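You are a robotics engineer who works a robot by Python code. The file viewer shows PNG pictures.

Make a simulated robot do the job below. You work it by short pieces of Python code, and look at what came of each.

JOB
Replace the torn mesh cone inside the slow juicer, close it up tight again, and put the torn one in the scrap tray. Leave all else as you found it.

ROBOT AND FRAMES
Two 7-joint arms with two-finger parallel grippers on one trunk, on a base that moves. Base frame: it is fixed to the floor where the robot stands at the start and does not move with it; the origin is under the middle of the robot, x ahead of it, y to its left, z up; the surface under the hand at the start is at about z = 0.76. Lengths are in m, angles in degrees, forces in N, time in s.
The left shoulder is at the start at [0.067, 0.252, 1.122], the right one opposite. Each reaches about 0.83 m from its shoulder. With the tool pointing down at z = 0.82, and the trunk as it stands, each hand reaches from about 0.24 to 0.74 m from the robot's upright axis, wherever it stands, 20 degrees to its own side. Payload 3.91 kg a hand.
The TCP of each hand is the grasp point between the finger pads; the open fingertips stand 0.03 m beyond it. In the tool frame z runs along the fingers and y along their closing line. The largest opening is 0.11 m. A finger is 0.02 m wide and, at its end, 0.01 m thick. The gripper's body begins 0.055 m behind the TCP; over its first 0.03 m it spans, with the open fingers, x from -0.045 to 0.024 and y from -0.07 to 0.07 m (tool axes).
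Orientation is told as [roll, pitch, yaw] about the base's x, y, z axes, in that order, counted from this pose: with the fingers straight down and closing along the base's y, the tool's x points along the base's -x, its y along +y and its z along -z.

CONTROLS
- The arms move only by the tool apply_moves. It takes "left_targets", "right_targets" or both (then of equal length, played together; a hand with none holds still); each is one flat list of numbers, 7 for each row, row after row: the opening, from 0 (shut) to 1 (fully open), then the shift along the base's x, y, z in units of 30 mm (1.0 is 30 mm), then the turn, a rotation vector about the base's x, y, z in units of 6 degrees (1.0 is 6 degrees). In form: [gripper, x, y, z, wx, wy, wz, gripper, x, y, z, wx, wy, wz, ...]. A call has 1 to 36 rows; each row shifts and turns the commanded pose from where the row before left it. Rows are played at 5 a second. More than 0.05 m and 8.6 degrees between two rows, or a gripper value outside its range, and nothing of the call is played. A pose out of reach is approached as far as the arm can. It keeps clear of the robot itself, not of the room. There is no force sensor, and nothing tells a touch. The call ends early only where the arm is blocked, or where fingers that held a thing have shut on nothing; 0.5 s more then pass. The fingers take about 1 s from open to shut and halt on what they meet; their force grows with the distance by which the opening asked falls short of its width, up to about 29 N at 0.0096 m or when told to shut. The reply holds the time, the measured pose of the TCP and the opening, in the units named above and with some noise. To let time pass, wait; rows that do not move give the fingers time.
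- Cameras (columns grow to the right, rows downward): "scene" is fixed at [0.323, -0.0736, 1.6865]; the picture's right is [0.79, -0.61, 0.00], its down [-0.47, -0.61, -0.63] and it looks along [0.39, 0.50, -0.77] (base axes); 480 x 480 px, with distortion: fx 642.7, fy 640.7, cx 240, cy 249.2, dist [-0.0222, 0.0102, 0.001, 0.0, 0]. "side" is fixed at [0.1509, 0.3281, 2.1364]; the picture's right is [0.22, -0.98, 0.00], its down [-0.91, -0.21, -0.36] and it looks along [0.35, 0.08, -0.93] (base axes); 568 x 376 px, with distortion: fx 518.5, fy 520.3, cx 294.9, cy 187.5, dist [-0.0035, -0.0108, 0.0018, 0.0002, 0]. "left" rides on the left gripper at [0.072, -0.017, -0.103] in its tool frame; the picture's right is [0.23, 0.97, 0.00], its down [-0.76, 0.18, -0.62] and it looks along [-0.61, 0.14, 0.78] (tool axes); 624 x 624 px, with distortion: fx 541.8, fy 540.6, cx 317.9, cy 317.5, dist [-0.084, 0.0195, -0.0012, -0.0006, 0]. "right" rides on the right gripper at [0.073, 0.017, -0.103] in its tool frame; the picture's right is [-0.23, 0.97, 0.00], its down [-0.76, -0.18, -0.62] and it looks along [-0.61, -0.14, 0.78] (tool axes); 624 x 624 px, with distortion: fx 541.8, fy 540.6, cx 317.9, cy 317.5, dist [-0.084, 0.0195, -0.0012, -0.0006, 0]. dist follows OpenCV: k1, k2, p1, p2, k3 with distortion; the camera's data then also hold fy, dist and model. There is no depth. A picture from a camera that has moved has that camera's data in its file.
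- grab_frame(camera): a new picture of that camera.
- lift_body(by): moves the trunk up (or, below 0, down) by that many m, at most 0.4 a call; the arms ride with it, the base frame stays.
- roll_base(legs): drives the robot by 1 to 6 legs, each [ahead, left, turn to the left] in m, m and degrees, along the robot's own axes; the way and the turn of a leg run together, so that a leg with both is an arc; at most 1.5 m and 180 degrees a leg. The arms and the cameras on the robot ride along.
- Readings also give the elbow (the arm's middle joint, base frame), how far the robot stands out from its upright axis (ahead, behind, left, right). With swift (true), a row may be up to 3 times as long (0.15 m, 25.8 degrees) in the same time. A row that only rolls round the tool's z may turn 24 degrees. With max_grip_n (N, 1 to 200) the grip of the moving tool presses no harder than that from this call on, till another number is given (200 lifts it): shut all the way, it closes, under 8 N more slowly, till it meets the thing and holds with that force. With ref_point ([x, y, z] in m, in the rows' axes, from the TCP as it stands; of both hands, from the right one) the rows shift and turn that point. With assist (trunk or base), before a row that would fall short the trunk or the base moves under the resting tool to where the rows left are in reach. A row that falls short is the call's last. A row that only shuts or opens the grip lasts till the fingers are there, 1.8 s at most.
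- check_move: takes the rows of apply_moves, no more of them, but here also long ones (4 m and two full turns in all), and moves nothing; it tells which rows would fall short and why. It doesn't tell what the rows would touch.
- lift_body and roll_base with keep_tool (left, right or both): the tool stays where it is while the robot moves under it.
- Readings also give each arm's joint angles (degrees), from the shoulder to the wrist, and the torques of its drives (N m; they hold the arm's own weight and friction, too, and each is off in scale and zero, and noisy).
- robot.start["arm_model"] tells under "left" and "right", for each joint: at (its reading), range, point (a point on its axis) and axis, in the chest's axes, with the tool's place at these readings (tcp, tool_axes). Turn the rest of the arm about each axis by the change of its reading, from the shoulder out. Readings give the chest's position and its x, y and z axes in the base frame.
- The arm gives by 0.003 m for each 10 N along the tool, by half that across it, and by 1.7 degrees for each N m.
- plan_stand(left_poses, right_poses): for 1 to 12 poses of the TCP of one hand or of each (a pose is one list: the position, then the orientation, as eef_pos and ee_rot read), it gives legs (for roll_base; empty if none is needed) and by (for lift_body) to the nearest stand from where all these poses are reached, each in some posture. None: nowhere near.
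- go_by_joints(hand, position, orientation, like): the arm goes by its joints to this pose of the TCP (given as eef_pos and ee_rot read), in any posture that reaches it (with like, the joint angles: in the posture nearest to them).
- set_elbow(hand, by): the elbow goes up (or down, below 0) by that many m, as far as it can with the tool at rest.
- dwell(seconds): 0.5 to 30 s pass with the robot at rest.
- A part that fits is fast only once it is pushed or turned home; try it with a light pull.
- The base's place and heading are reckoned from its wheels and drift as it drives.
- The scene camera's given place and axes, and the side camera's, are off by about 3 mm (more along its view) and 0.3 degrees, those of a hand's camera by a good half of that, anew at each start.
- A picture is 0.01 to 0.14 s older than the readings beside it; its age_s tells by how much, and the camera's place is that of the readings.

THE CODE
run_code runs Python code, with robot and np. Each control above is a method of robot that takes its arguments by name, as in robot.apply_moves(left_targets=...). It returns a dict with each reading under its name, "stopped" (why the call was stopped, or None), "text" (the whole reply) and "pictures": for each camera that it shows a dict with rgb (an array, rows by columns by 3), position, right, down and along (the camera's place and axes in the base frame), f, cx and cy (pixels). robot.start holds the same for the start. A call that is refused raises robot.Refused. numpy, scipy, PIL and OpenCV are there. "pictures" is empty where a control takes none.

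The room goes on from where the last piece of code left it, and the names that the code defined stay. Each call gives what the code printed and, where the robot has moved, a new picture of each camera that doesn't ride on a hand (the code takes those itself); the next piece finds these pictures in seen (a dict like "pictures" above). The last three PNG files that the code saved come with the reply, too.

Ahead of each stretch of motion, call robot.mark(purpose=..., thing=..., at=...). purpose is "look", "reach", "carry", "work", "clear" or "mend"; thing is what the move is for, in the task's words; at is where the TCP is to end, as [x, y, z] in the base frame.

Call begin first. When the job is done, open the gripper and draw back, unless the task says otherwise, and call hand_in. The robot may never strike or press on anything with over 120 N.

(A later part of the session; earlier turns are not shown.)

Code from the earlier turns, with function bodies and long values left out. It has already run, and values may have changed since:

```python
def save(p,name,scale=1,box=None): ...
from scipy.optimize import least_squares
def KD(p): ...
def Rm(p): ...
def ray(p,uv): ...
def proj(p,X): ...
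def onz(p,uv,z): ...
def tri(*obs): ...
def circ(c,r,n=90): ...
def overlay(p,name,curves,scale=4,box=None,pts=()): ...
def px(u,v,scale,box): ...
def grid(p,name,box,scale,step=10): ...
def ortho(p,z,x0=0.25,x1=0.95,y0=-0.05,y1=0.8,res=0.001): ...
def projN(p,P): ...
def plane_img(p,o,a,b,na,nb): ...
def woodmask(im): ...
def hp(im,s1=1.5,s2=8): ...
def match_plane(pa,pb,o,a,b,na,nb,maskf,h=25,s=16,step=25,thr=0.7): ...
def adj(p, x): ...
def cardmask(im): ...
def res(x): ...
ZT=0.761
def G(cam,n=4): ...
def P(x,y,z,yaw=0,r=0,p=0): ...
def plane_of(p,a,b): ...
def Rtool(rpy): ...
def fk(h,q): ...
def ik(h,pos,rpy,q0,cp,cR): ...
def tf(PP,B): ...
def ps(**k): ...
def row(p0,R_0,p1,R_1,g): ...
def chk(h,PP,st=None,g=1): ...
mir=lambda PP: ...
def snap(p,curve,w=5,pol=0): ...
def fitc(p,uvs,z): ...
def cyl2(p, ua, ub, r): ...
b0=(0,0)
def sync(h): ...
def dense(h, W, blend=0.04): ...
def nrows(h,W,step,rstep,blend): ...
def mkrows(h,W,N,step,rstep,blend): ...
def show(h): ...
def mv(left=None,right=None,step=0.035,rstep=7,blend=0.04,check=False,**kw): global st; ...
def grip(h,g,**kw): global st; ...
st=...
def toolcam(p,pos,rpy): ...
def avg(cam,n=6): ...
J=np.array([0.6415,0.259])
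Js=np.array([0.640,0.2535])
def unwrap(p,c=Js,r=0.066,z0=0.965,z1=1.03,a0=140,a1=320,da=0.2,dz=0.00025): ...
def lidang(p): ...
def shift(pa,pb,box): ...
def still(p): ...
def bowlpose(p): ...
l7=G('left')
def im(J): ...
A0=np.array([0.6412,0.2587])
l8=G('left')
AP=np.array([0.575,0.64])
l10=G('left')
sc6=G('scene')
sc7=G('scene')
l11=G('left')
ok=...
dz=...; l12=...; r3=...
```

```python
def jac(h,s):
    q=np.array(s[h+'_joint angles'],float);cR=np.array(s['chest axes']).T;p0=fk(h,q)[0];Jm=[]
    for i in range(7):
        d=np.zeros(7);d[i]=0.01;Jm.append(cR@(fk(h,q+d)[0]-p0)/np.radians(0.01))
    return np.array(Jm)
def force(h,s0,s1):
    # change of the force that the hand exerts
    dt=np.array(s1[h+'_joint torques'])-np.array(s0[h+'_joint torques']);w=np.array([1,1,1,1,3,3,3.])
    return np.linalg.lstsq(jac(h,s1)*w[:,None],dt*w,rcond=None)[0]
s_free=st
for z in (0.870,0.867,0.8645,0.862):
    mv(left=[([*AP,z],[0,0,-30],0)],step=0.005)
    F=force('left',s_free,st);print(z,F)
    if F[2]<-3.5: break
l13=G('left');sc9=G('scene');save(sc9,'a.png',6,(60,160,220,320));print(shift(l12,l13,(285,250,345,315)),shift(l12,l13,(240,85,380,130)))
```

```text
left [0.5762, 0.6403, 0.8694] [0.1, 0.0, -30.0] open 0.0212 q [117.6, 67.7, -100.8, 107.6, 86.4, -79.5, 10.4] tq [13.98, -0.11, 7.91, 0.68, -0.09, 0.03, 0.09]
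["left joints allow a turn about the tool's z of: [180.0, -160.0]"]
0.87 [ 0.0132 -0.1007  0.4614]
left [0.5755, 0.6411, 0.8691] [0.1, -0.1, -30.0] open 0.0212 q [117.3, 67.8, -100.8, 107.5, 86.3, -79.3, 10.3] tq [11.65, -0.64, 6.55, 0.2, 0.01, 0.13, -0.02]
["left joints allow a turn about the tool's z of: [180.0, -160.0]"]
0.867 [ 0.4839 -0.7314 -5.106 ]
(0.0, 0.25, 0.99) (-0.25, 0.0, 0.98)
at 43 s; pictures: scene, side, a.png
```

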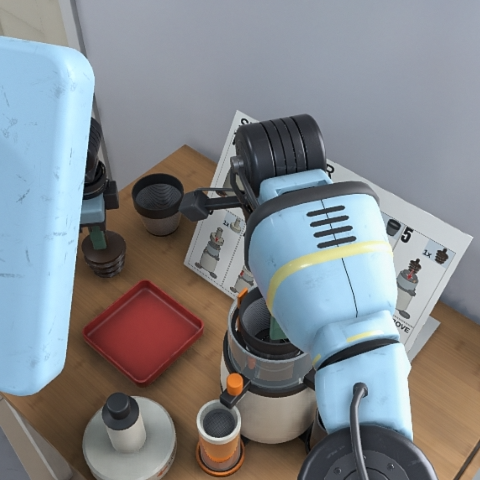

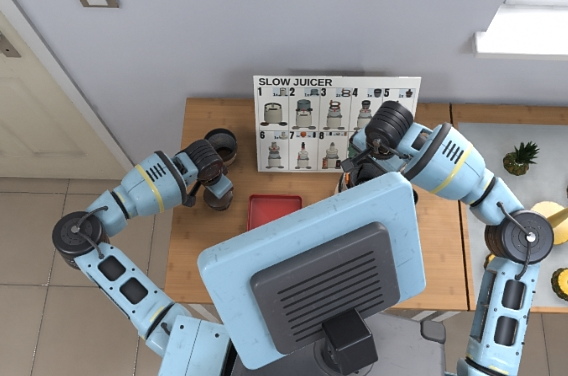

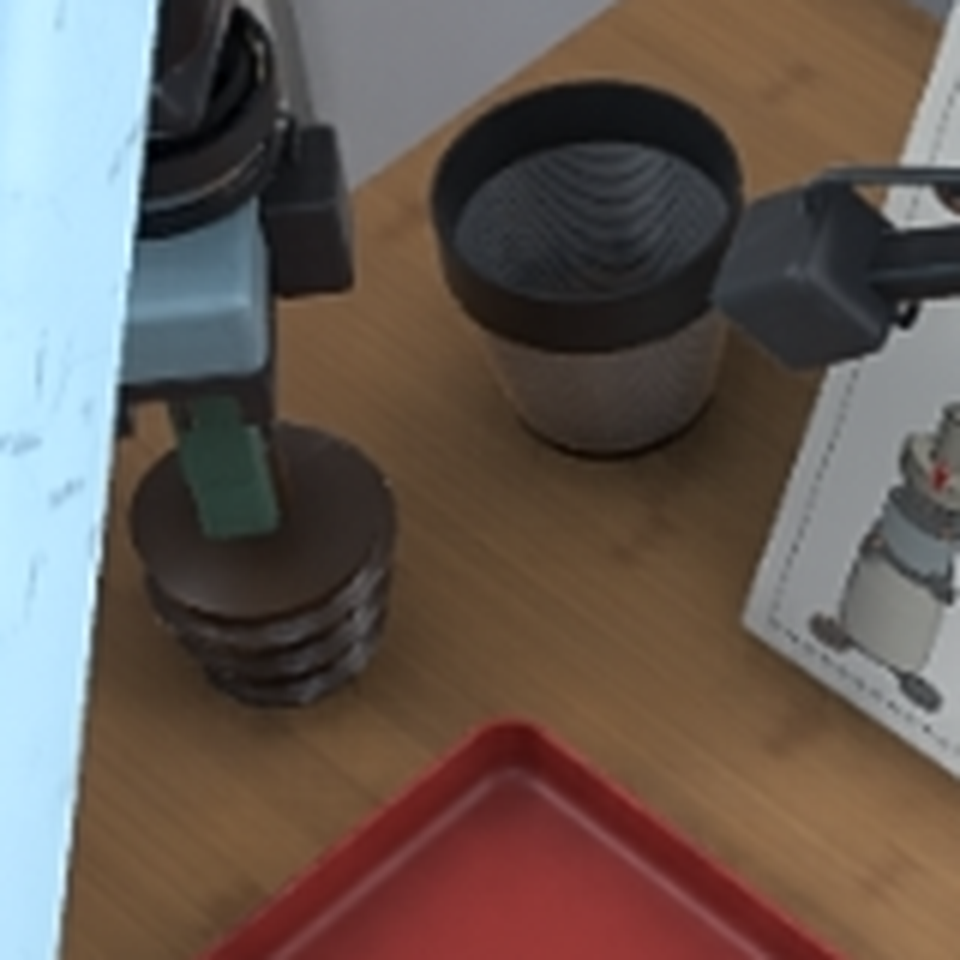

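```python
robot.mark(purpose='clear',thing='auger',at=[*map(float,AP),0.93])
grip('left',0.4);st_augT=st
l14=G('left');s1=shift(l13,l14,(285,250,345,315));s2=shift(l13,l14,(240,85,380,130));print(s1,s2)
def arc(c,r,a0,a1,n=30):
    t=np.radians(np.linspace(a0,a1,n)); return np.c_[c[0]+r*np.cos(t),c[1]+r*np.sin(t),np.full(n,c[2])]
def fit3(obs,x0,r=None):
    def f(x):
        return np.concatenate([np.linalg.norm(np.array([onz(p,u,x[2]) for u in uvs])[:,:2]-x[:2],axis=1)-(r or x[3]) for p,uvs in obs])
    s=least_squares(f,x0,loss='soft_l1',f_scale=0.0003,x_scale=0.01);return s.x,np.median(abs(s.fun))
u3,_=snap(r3,arc([*J,1.007],0.0468,0,360,72),2.5);u7,_=snap(l7,arc([*J,1.007],0.0468,60,230,36),2.5);u7b,_=snap(l7,arc([*J,1.007],0.0468,-60,10,14),2.5)
print(fit3([(r3,u3)],[*J,1.007,0.047],0.047),fit3([(l7,np.r_[u7,u7b])],[*J,1.007,0.047],0.047))
NC=np.array([0.7134,0.6695]);T0=np.array([0.6410,0.2590])
if max(abs(s1[0]),abs(s1[1]))<5:
    robot.mark(purpose='reach',thing='torn mesh cone',at=[*map(float,T0),1.023])
    mv(left=[([*AP,0.935],[0,0,-30],0.45),([0.70,0.668,0.935],[0,0,-30],1)],right=[([*T0,1.07],[0,0,-30],1),([*T0,1.0235],[0,0,-30],1)],step=0.028,blend=0.03)
    l15=G('left');r4=G('right');sc10=G('scene')
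    overlay(l15,'a.png',[circ([*NC,0.849],0.047),circ([*NC,ZT],0.032)],1.5);overlay(r4,'b.png',im(T0)[2:],1.5);save(sc10,'c.png',3,(60,140,400,440))
```

```text
left [0.5738, 0.6416, 0.867] [0.0, 0.0, -30.0] open 0.0441 q [117.1, 67.7, -100.9, 107.4, 86.2, -79.1, 10.3] tq [13.24, -0.66, 7.29, 0.59, -0.08, 0.05, 0.12]
(2.25, 6.0, 0.91) (0.5, 3.25, 0.96)
(array([0.6419, 0.2592, 1.0064, 0.047 ]), np.float64(0.00013942342821766582)) (array([0.6414, 0.2588, 1.0064, 0.047 ]), np.float64(0.0001978354886880869))
at 44 s; pictures: scene, side
```

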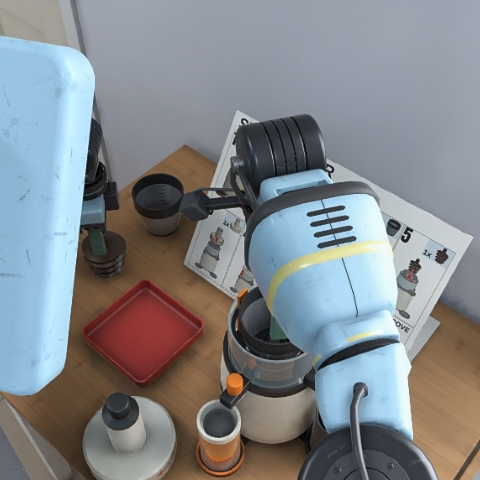

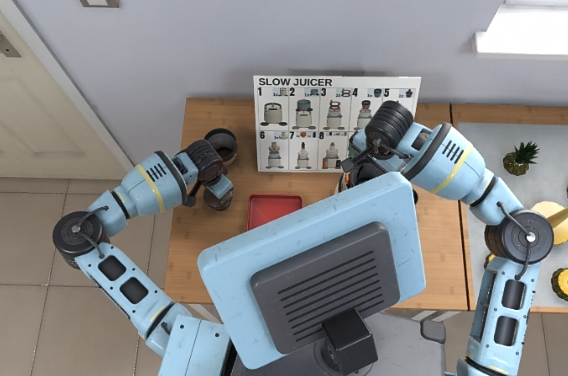

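```python
l14=G('left');save(l14,'a.png',1.5);sc10=G('scene');print(shift(sc9,sc10,(86,252,126,280)))
```

```text
(0.0, -0.25, 0.94)
at 44 s; pictures: a.png
```

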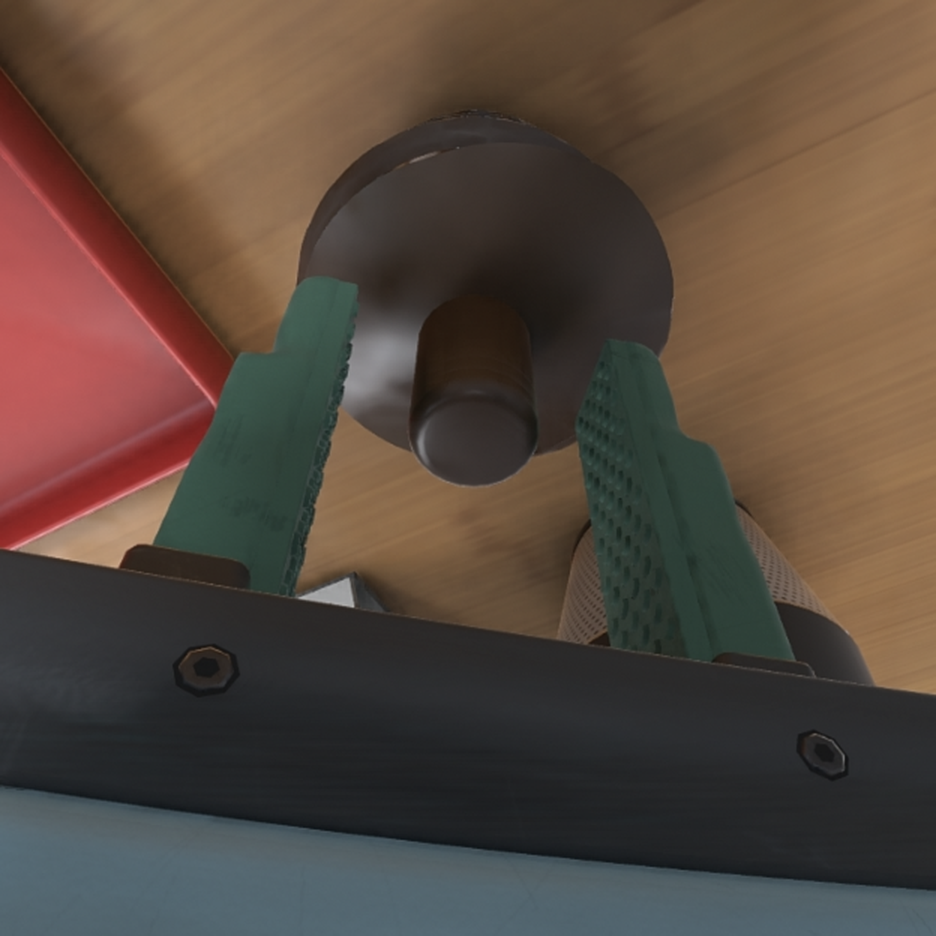

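```python
T0=np.array([0.6413,0.2592])
robot.mark(purpose='reach',thing='torn mesh cone',at=[*map(float,T0),1.0235])
mv(left=[([*AP,0.935],[0,0,-30],0.45),([0.70,0.668,0.935],[0,0,-30],1)],right=[([*T0,1.07],[0,0,-30],1),([*T0,1.0235],[0,0,-30],1)],step=0.028,blend=0.03)
l15=G('left');r4=G('right');sc10=G('scene')
overlay(l15,'a.png',[circ([*NC,0.849],0.047),circ([*NC,ZT],0.032)],1.5);overlay(r4,'b.png',im(T0)[2:],1.5);save(sc10,'c.png',3,(60,140,400,440))
u,_=snap(l15,arc([*NC,0.849],0.047,0,360,72),4);print(fit3([(l15,u)],[*NC,0.849,0.047],0.047))
```

```text
left [0.7006, 0.6673, 0.9367] [0.1, 0.0, -30.0] open 0.1097 q [123.4, 50.9, -97.9, 73.4, 94.2, -87.3, -7.8] tq [18.27, -1.14, 6.85, 0.04, 0.01, 0.14, 0.04]
right [0.6416, 0.2598, 1.0229] [0.0, 0.0, -30.1] open 0.1099 q [130.3, 9.3, -91.7, 76.8, -78.4, 93.1, -82.4] tq [19.0, 1.16, 8.37, -1.07, -0.17, -0.01, -0.15]
["left joints allow a turn about the tool's z of: [160.0, -180.0]", "right joints allow a turn about the tool's z of: [260.0, -90.0]"]
(array([0.7135, 0.6699, 0.8497, 0.047 ]), np.float64(0.00011097252640395946))
at 46 s; pictures: scene, side, a.png, b.png, c.png
```

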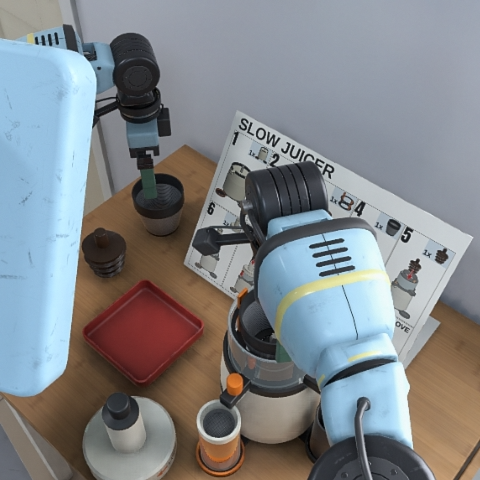

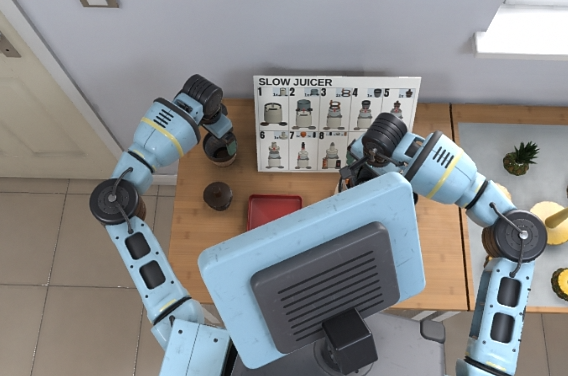

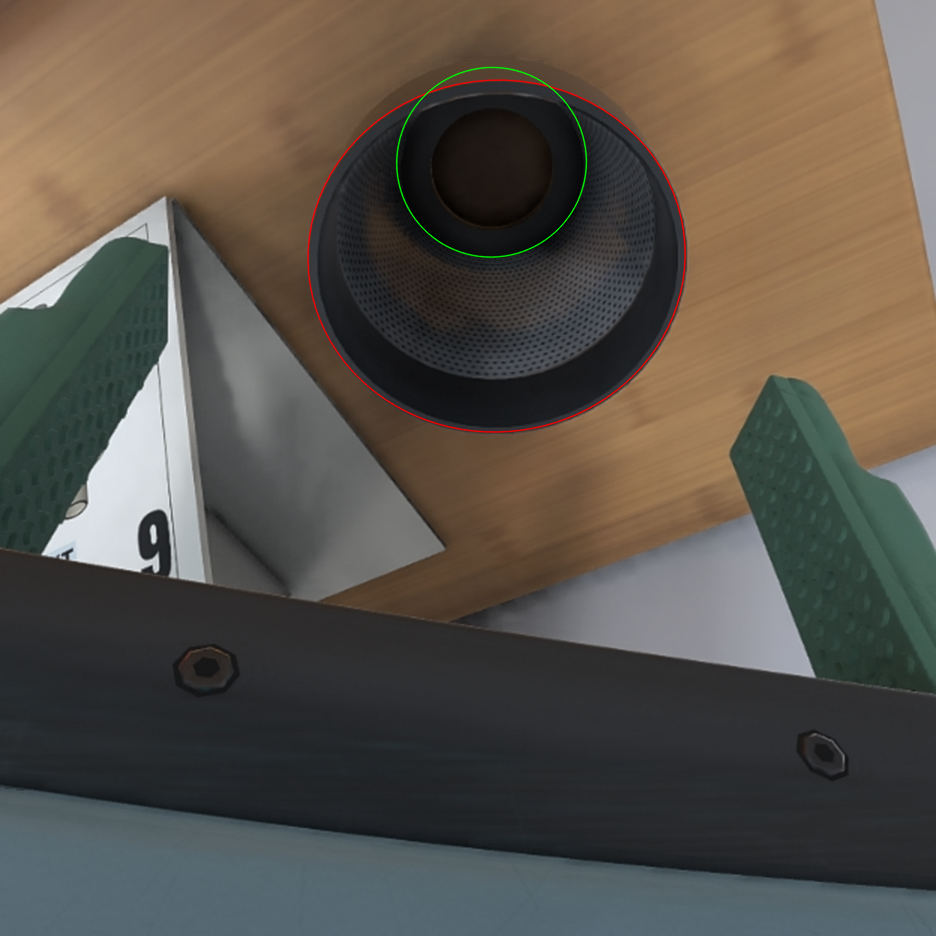

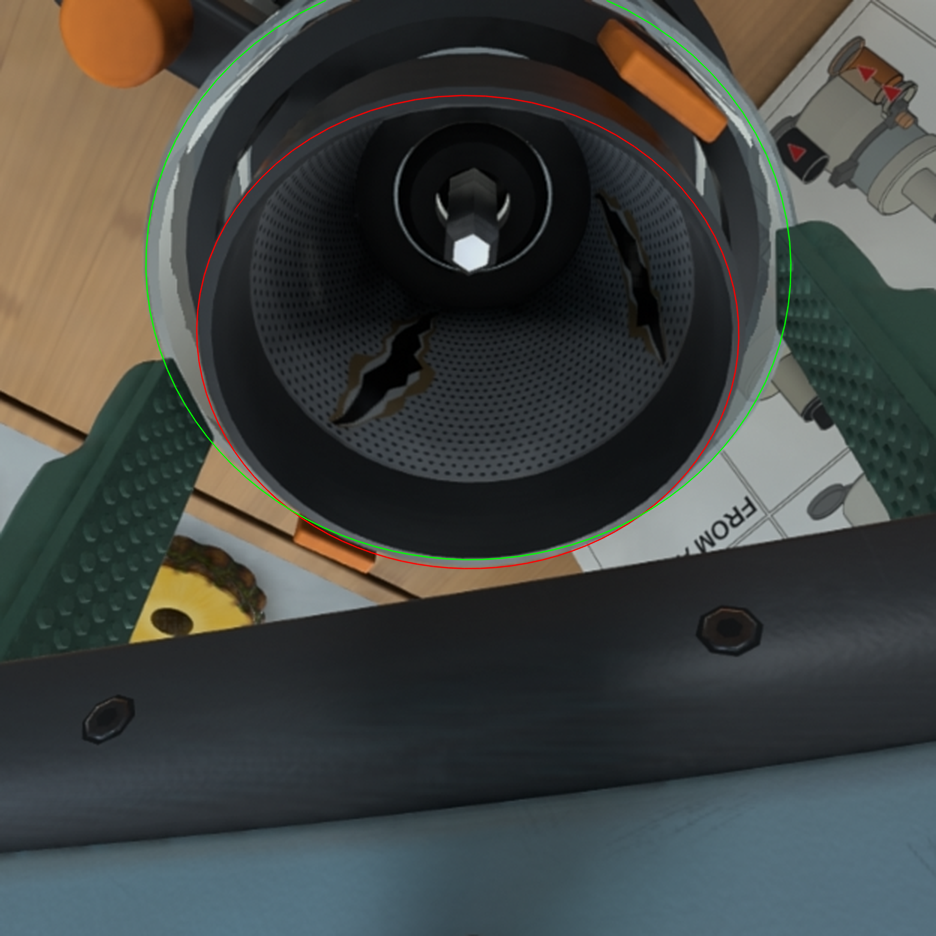

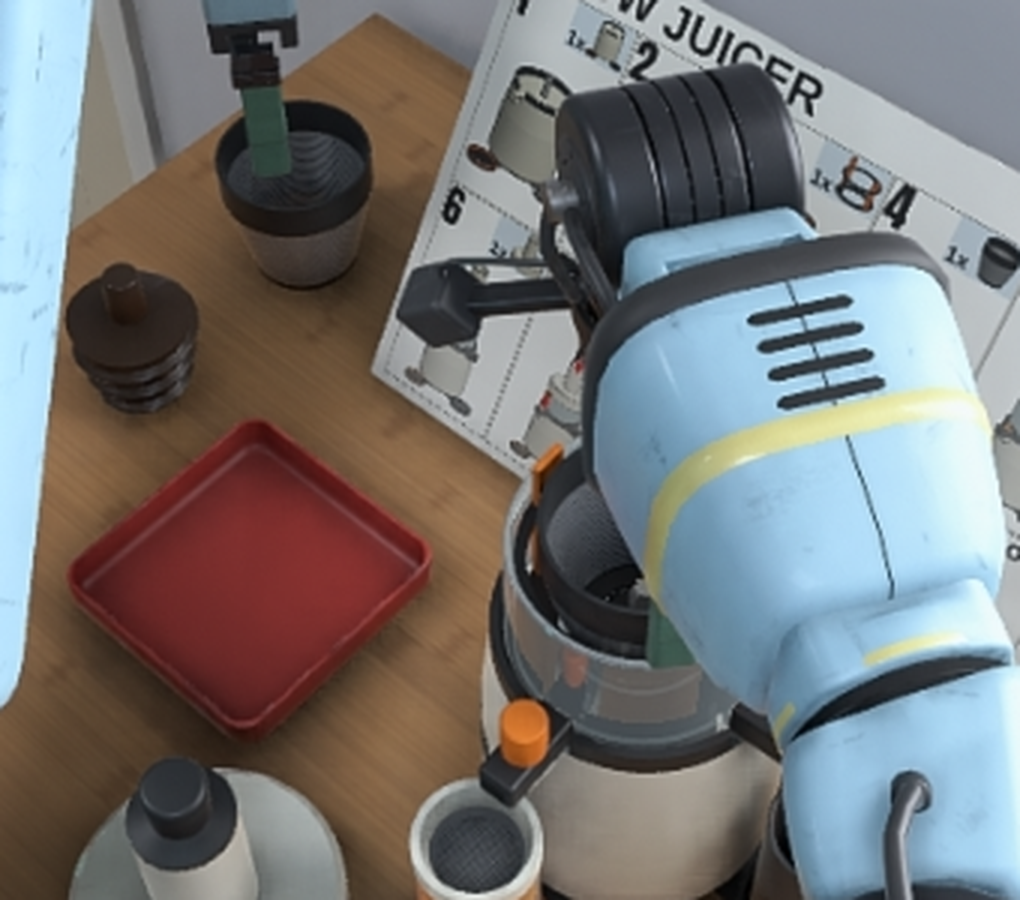

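```python
grip('right',0);s_r=st;r5=G('right')
RP=np.array([0.53,-0.03])
robot.mark(purpose='carry',thing='torn mesh cone',at=[*map(float,RP),1.04])
NC=np.array([0.7130,0.6700])
mv(left=[([*NC,0.905],[0,0,-30],1)],right=[([*T0,1.044],[0,0,-30],0)],step=0.012)
print(force('right',s_r,st))
r6=G('right');sc10=G('scene');print('plug',shift(sc7,sc10,(224,372,242,396)),'tab',shift(sc7,sc10,(236,286,246,300)))
overlay(r6,'b.png',im(T0)[2:],1.5);save(sc10,'c.png',5,(200,250,360,420))
```

```text
right [0.642, 0.26, 1.0227] [0.0, 0.1, -30.1] open 0.0909 q [130.2, 9.3, -91.6, 76.7, -78.4, 93.1, -82.4] tq [18.63, 0.76, 8.26, -0.94, -0.19, -0.1, -0.15]
left [0.7137, 0.6694, 0.9074] [0.1, -0.1, -30.0] open 0.1097 q [119.8, 48.7, -97.8, 68.6, 93.3, -84.3, -10.1] tq [19.22, -0.35, 6.58, -0.16, -0.12, 0.11, 0.12]
right [0.6405, 0.2589, 1.0443] [0.0, 0.0, -30.1] open 0.0909 q [131.9, 9.0, -90.4, 75.6, -77.2, 95.1, -82.9] tq [19.12, 1.51, 8.42, -0.69, -0.21, -0.1, -0.15]
["left joints allow a turn about the tool's z of: [160.0, -180.0]", "right joints allow a turn about the tool's z of: [280.0, -90.0]"]
[ 0.1112 -0.524   0.9688]
plug (0.0, 0.0, 0.98) tab (0.75, -4.5, 0.8)
at 48 s; pictures: scene, side, b.png, c.png
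```

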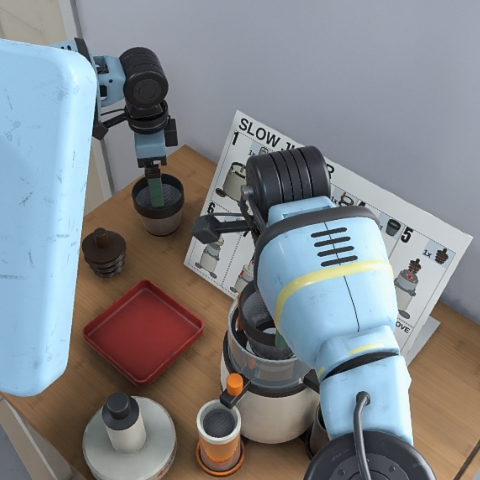

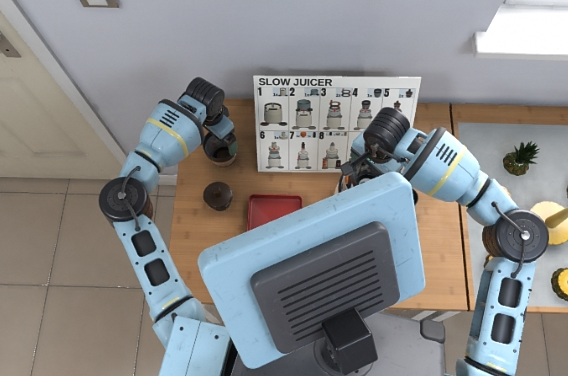

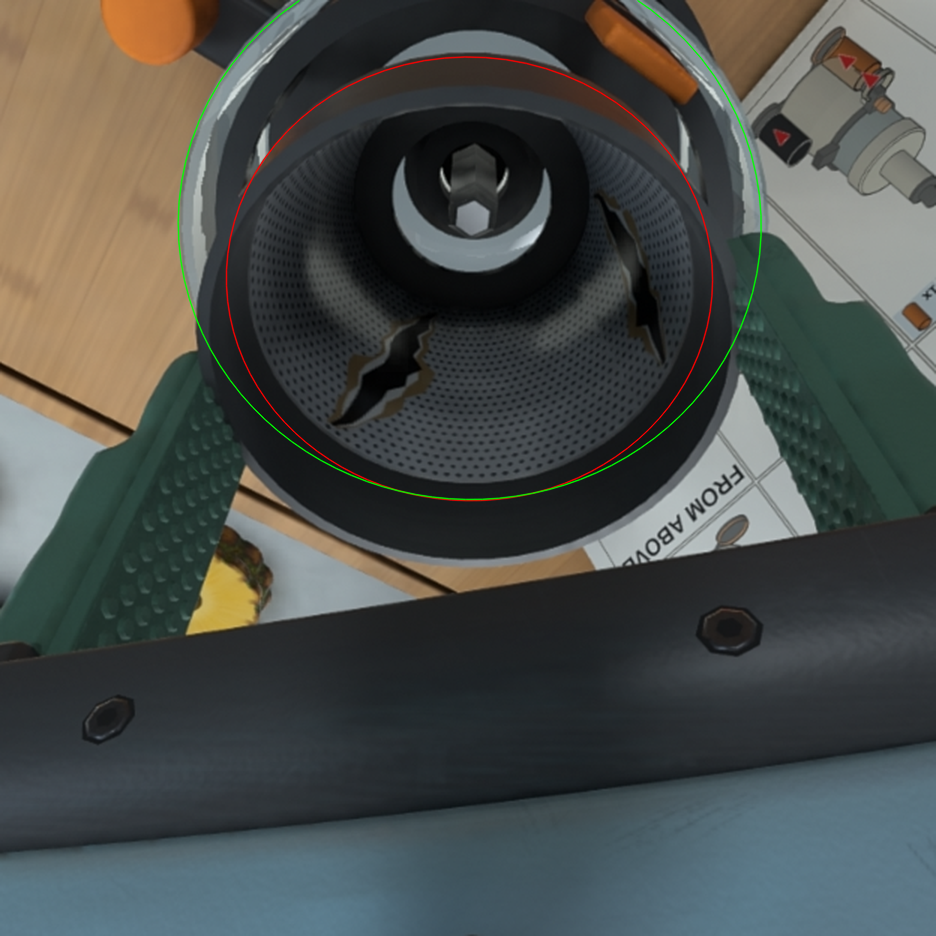

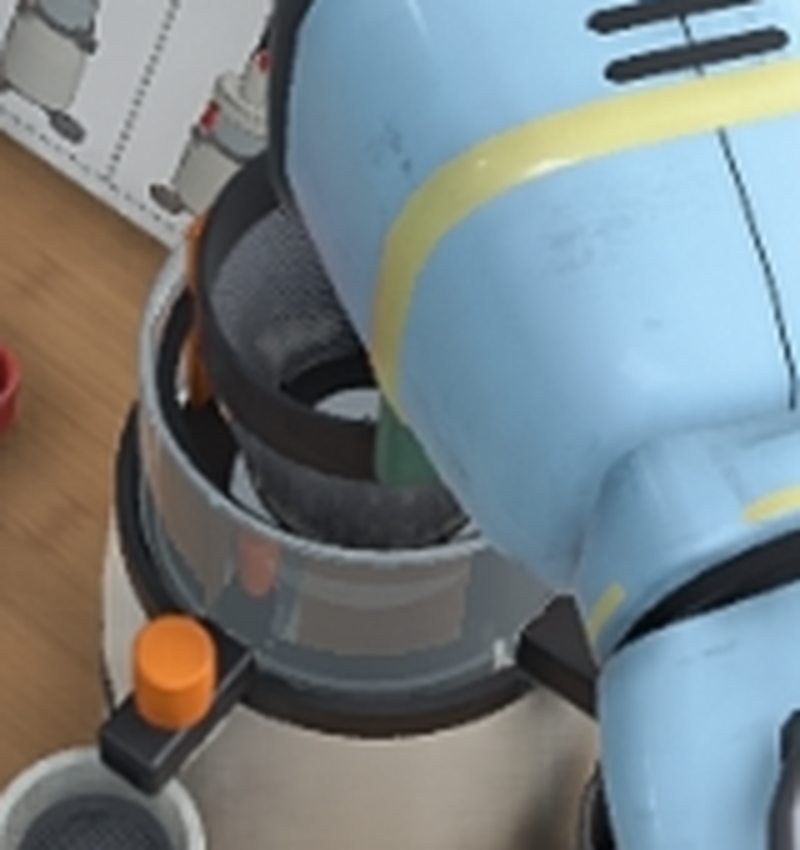

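```python
RP=np.array([0.56,-0.01])
robot.mark(purpose='carry',thing='torn mesh cone',at=[*map(float,RP),1.05])
mv(left=[([*NC,0.867],[0,0,-30],1)],right=[([*T0,1.15],[0,0,-30],0),([0.59,0.09,1.14],[0,0,-30],0),([*RP,1.05],[0,0,-30],0)],step=0.03,blend=0.03)
l16=G('left');r7=G('right');sc11=G('scene');print(bowlpose(sc11),'tabs',shift(sc7,sc11,(236,286,246,300)),shift(sc7,sc11,(304,330,318,350)))
overlay(l16,'a.png',[circ([*NC,0.8497],0.047),circ([*NC,ZT],0.032)],1.5);save(r7,'b.png',1);save(sc11,'c.png',6,(200,270,360,420))
u,_=snap(l16,arc([*NC,0.8497],0.047,0,360,72),5);print(fit3([(l16,u)],[*NC,0.849,0.047],0.047))
```

```text
left [0.7124, 0.6691, 0.8676] [0.1, -0.1, -30.0] open 0.1097 q [115.7, 48.2, -98.0, 68.0, 92.1, -80.3, -10.1] tq [18.33, 0.61, 6.21, -0.31, -0.03, -0.02, 0.02]
right [0.5605, -0.0104, 1.0506] [0.0, 0.0, -30.1] open 0.0909 q [136.8, 56.2, -92.2, 112.4, -75.2, 98.3, -93.0] tq [14.2, -2.35, 8.66, -1.56, -0.13, -0.03, -0.17]
["left joints allow a turn about the tool's z of: [160.0, -180.0]", "right joints allow a turn about the tool's z of: [270.0, -80.0]"]
('bowl turn,dz', array([ 1.9, -0.2]), array([-0.1 , -0.14,  0.65,  0.3 ])) tabs (0.25, 0.25, 0.61) (0.0, 0.0, 0.97)
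(array([0.7138, 0.6692, 0.8501, 0.047 ]), np.float64(0.0001452367795841611))
at 52 s; pictures: scene, side, a.png, b.png, c.png
```

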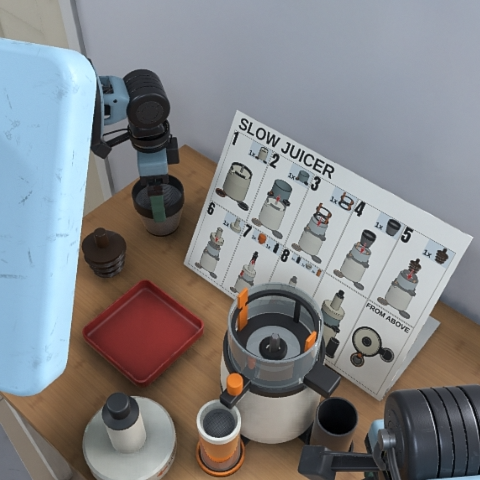

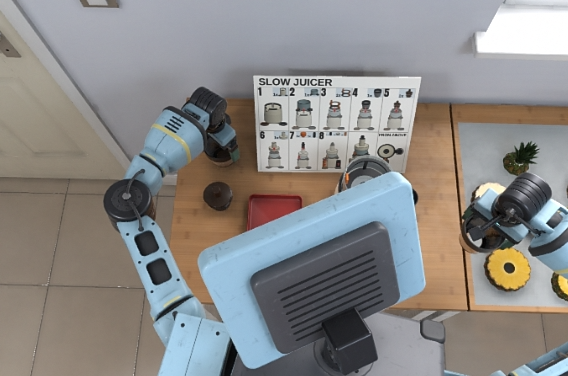

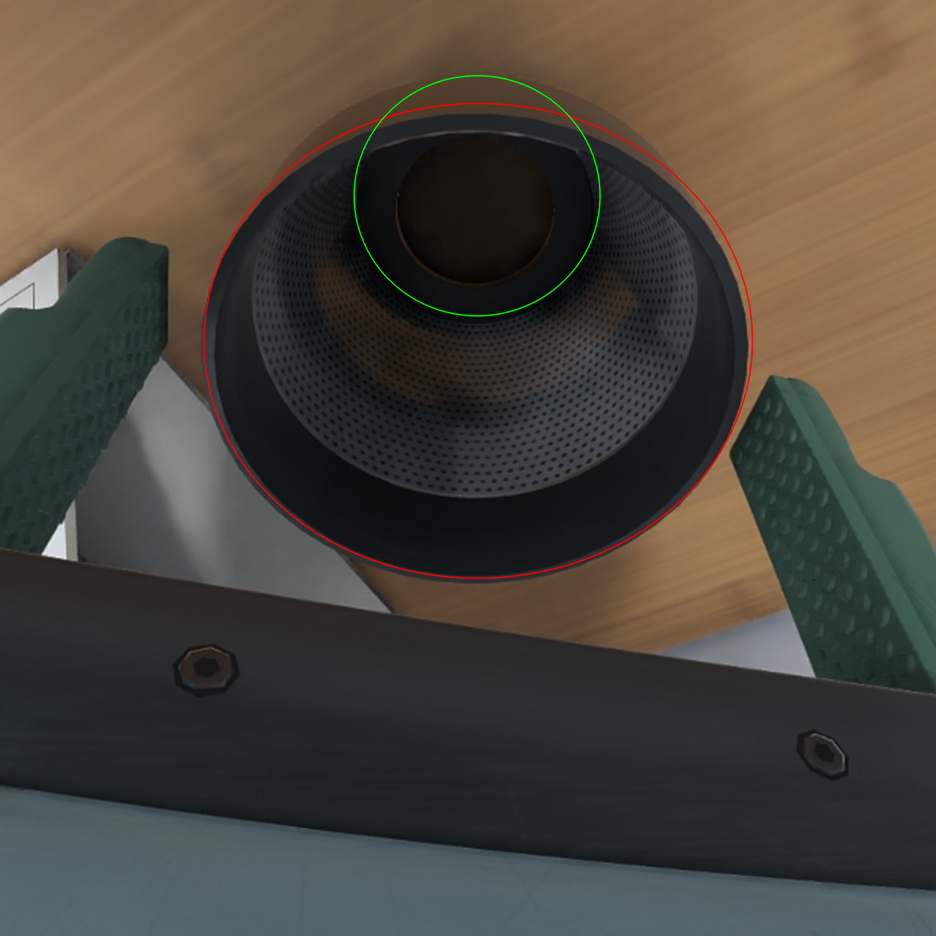

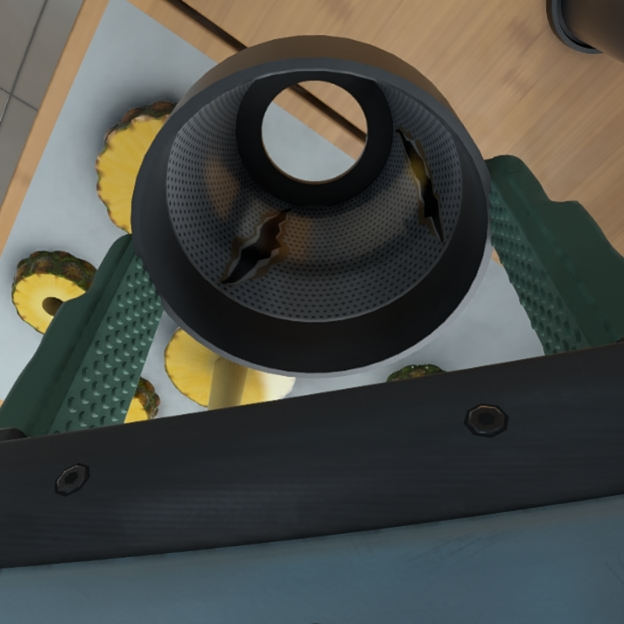

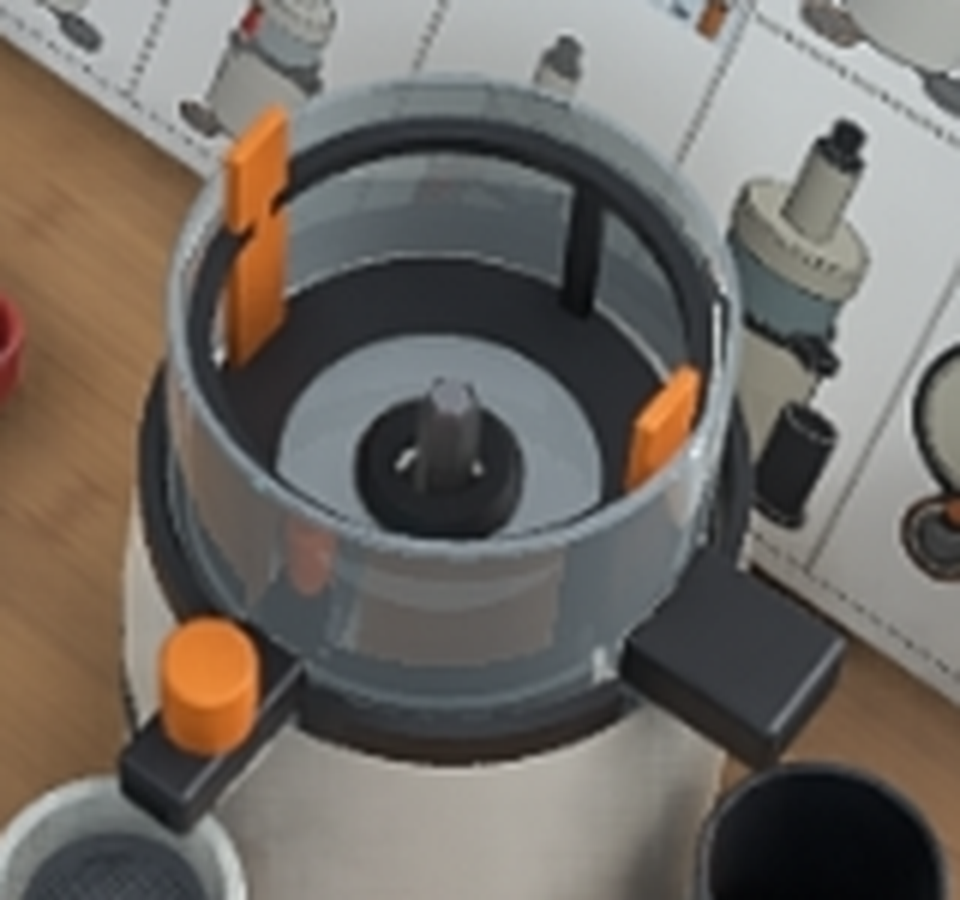

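```python
robot.mark(purpose='reach',thing='new mesh cone',at=[*map(float,NC),0.867])
grip('left',0)
robot.mark(purpose='carry',thing='new mesh cone',at=[*map(float,J),1.0235])
N1=np.array([0.6407,0.2593])
mv(left=[([0.705,0.668,1.03],[0,0,-30],0),([0.655,0.46,1.14],[0,0,-30],0),([*N1,1.14],[0,0,-30],0),([*N1,1.11],[0,0,-30],0)],step=0.035,blend=0.05)
l17=G('left');sc12=G('scene');zt=st['left_eef_pos'][2]
u,_=snap(l17,arc([*(np.array(st['left_eef_pos'][:2])+[0.001,0]),zt-0.0175],0.047,0,360,72),5);print(fit3([(l17,u)],[*J,zt-0.0175,0.047],0.047))
overlay(l17,'a.png',[circ([*J,zt-0.0175],0.047),circ([*J,zt-0.103],0.02),circ([*J,0.99],0.061),circ([*J,0.925],0.019)],1.5);save(sc12,'b.png',5,(200,200,360,420))
```

```text
left [0.7128, 0.6693, 0.8663] [0.1, -0.1, -30.0] open 0.0936 q [115.6, 48.1, -98.0, 67.9, 92.1, -80.2, -10.2] tq [18.69, -0.3, 6.37, -0.13, -0.09, 0.02, 0.11]
left [0.6425, 0.2591, 1.1105] [0.1, -0.1, -30.0] open 0.0936 q [138.9, 5.5, -90.3, 68.4, 108.7, -99.1, 34.5] tq [18.83, 1.91, 6.7, -2.38, -0.07, 0.1, 0.03]
["left joints allow a turn about the tool's z of: [200.0, -160.0]"]
(array([0.643 , 0.2586, 1.0925, 0.047 ]), np.float64(0.0007728730204016043))
at 57 s; pictures: scene, side, a.png, b.png
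```

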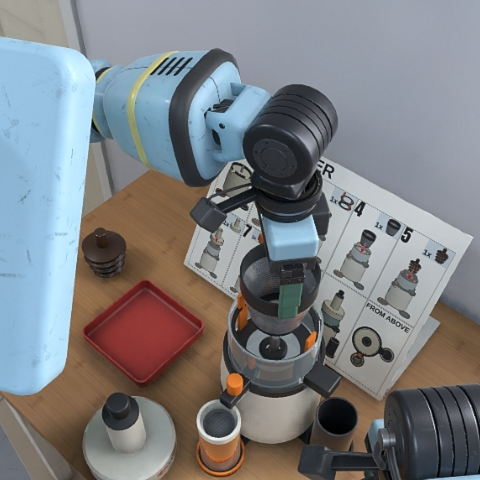

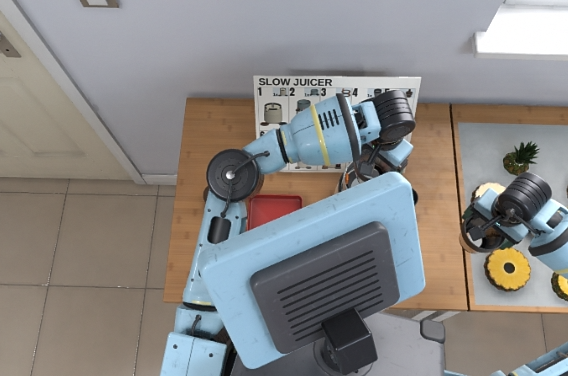

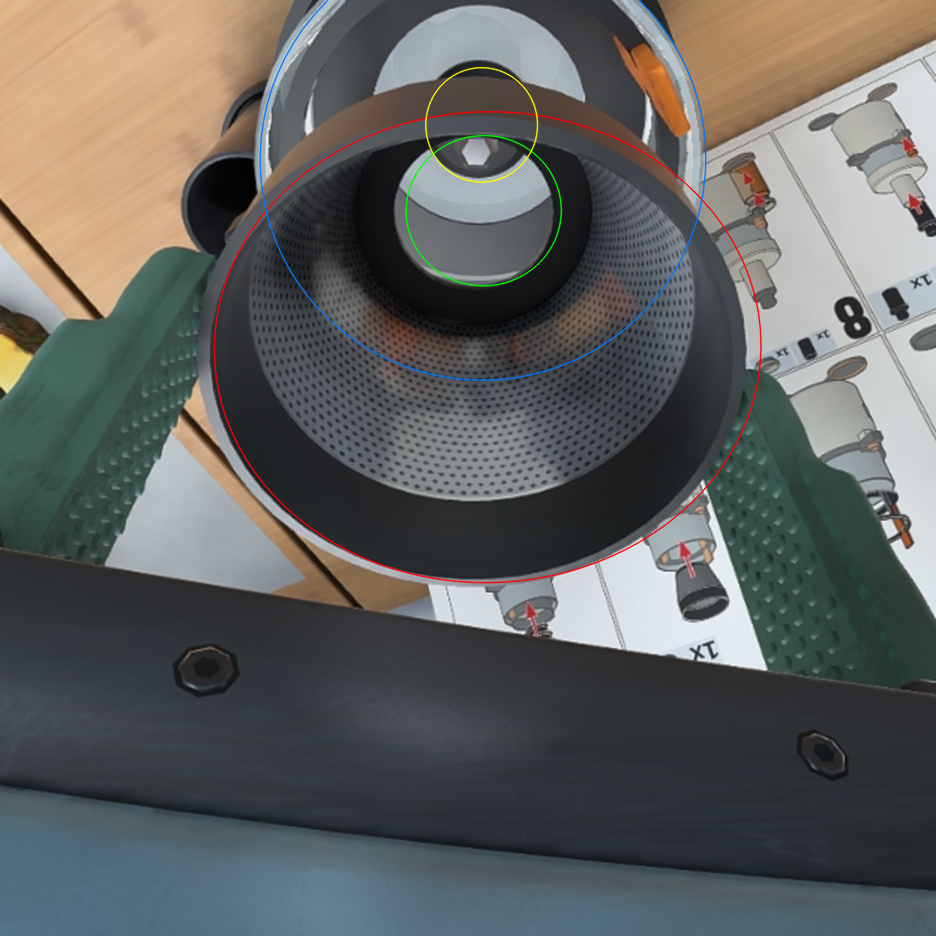

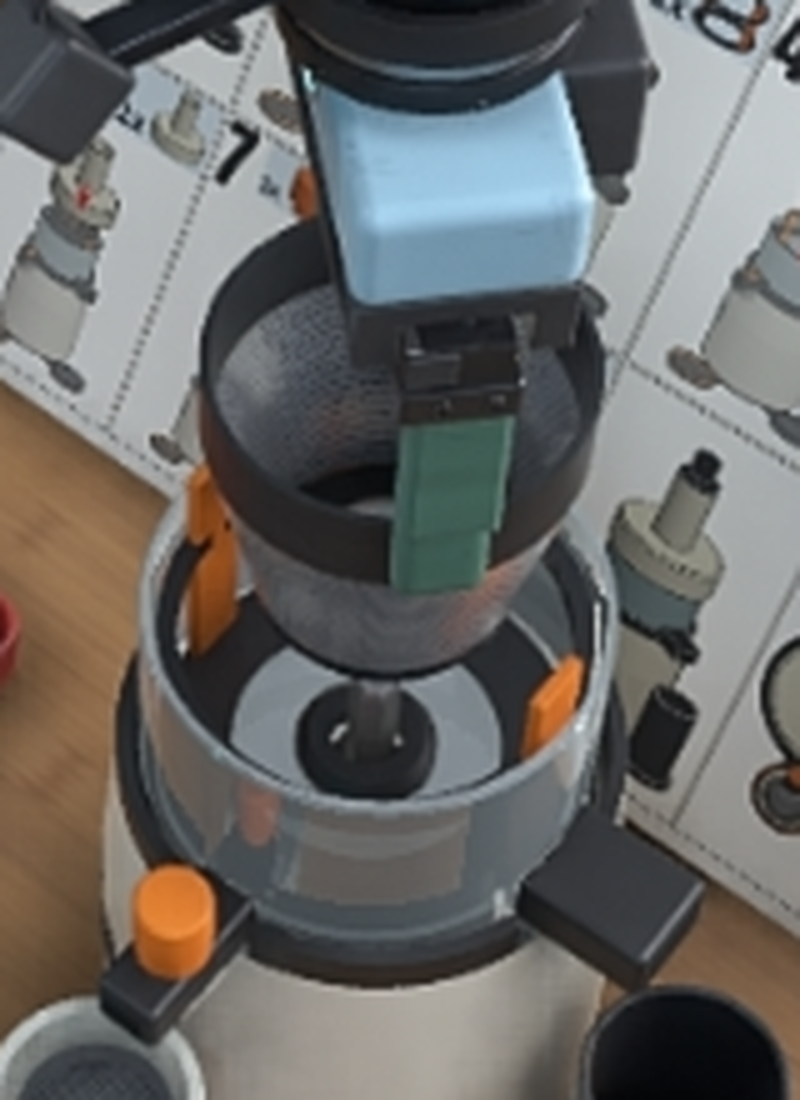

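```python
N1=np.array([0.6409,0.2597])
mv(left=[([*N1,1.040],[0,0,-30],0)],step=0.02)
l18=G('left');zt=st['left_eef_pos'][2];s_free=st
grid(l18,'a.png',(240,60,400,220),6)
grid(r6,'b.png',(240,60,400,220),6)
u,_=snap(l18,arc([*J,0.99],0.061,30,270,60),4);print(fitc(l18,u,0.99))
u,_=snap(r6,arc([*J,0.99],0.061,60,270,60),4);print(fitc(r6,u,0.99))
```

```text
left [0.6421, 0.2599, 1.0409] [0.1, -0.1, -30.0] open 0.0936 q [133.7, 7.6, -93.7, 74.6, 105.2, -92.5, 36.9] tq [19.76, 1.22, 7.09, -1.8, -0.12, -0.04, 0.01]
["left joints allow a turn about the tool's z of: [210.0, -140.0]"]
(array([0.6406, 0.259 , 0.0606]), np.float64(0.0003588023325047096))
(array([0.6414, 0.2596, 0.0612]), np.float64(0.0003064846509441728))
at 58 s; pictures: scene, side, a.png, b.png
```

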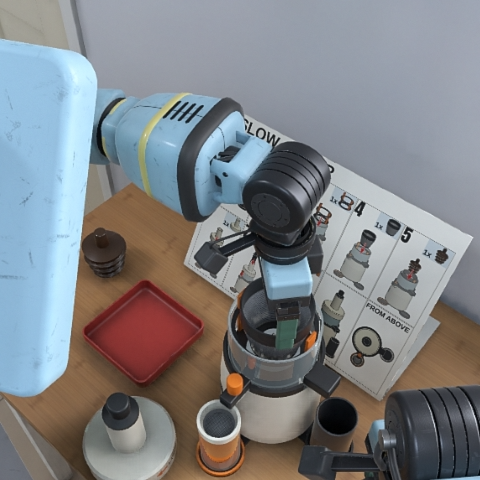

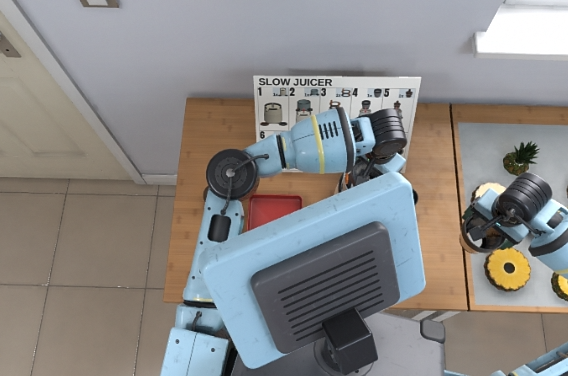

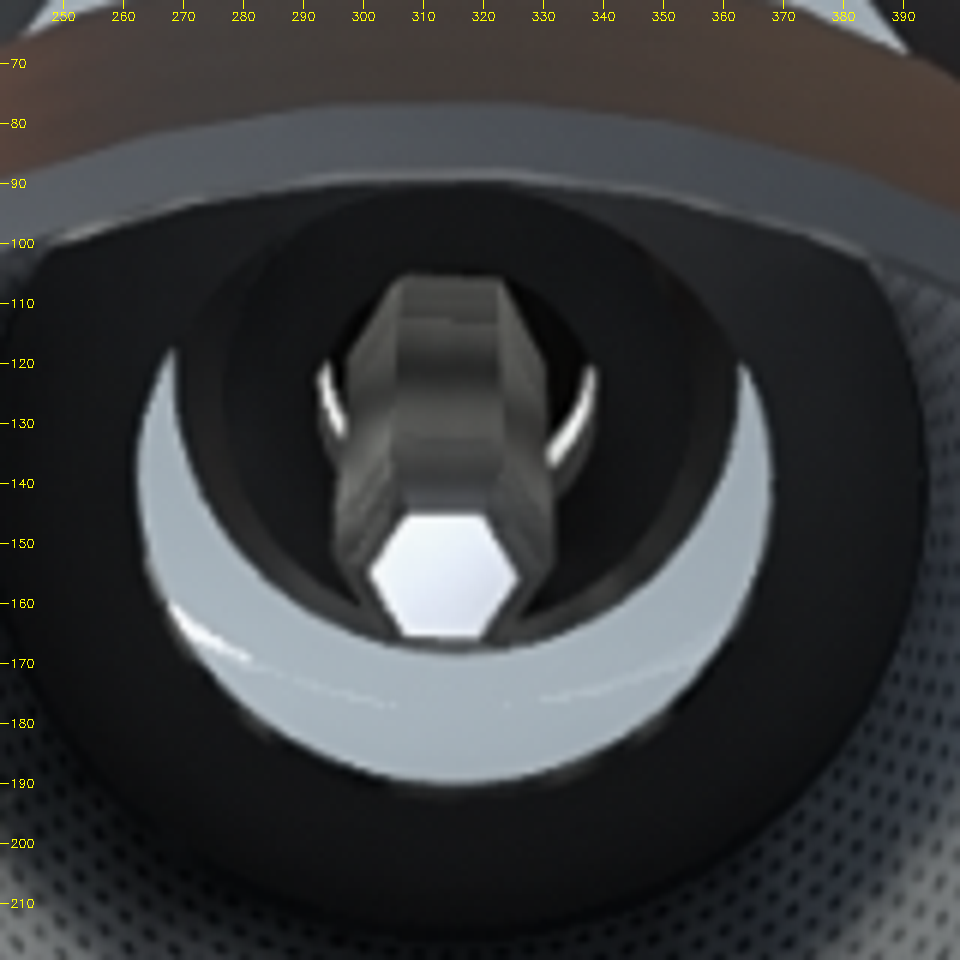

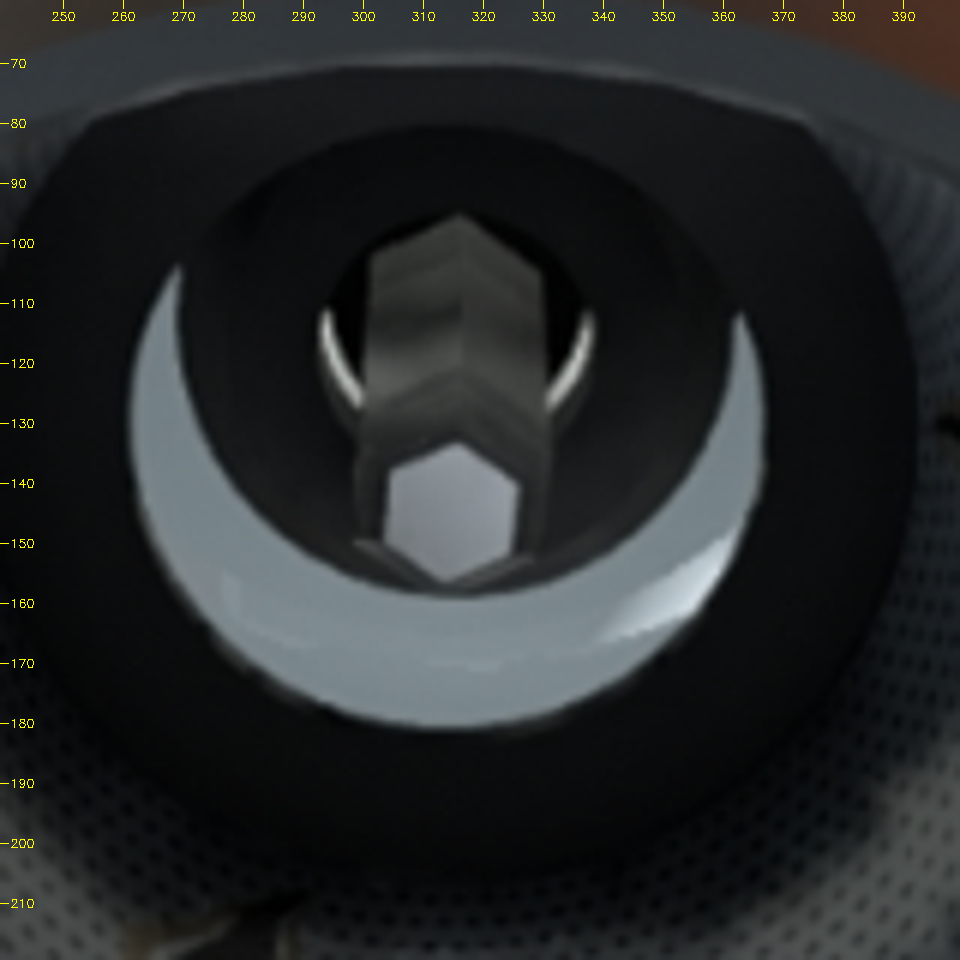

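```python
N1=np.array([0.6401,0.2599])
for z in (1.0245,1.022,1.020):
    mv(left=[([*N1,z],[0,0,-30],0)],step=0.006)
    F=force('left',s_free,st);print(z,F)
    if F[2]<-4: break
l19=G('left');grid(l19,'a.png',(240,60,400,220),6)
sc13=G('scene');overlay(sc13,'b.png',im(Js)[2:],6,(200,250,360,420))
```

```text
left [0.6415, 0.2602, 1.0246] [0.1, -0.1, -30.0] open 0.0936 q [132.2, 8.1, -94.3, 76.0, 104.0, -91.3, 37.7] tq [20.1, 0.83, 7.02, -1.32, -0.15, 0.12, 0.04]
["left joints allow a turn about the tool's z of: [210.0, -140.0]"]
1.0245 [ 0.1348 -0.7998  0.1378]
left [0.6413, 0.2611, 1.0211] [0.1, -0.1, -30.0] open 0.0936 q [132.0, 8.1, -94.4, 76.1, 103.7, -91.0, 37.7] tq [19.58, 1.61, 7.27, -1.33, 0.02, 0.06, 0.0]
["left joints allow a turn about the tool's z of: [210.0, -140.0]"]
1.022 [-0.3873 -0.1962 -0.0588]
left [0.6413, 0.2613, 1.0211] [0.1, -0.1, -30.0] open 0.0936 q [131.9, 8.1, -94.3, 76.0, 103.7, -91.0, 37.7] tq [17.26, 0.71, 5.82, -1.39, -0.19, 0.17, 0.03]
["left joints allow a turn about the tool's z of: [210.0, -140.0]"]
1.02 [ 0.6582 -0.9631 -5.2202]
at 60 s; pictures: scene, side, a.png, b.png
```

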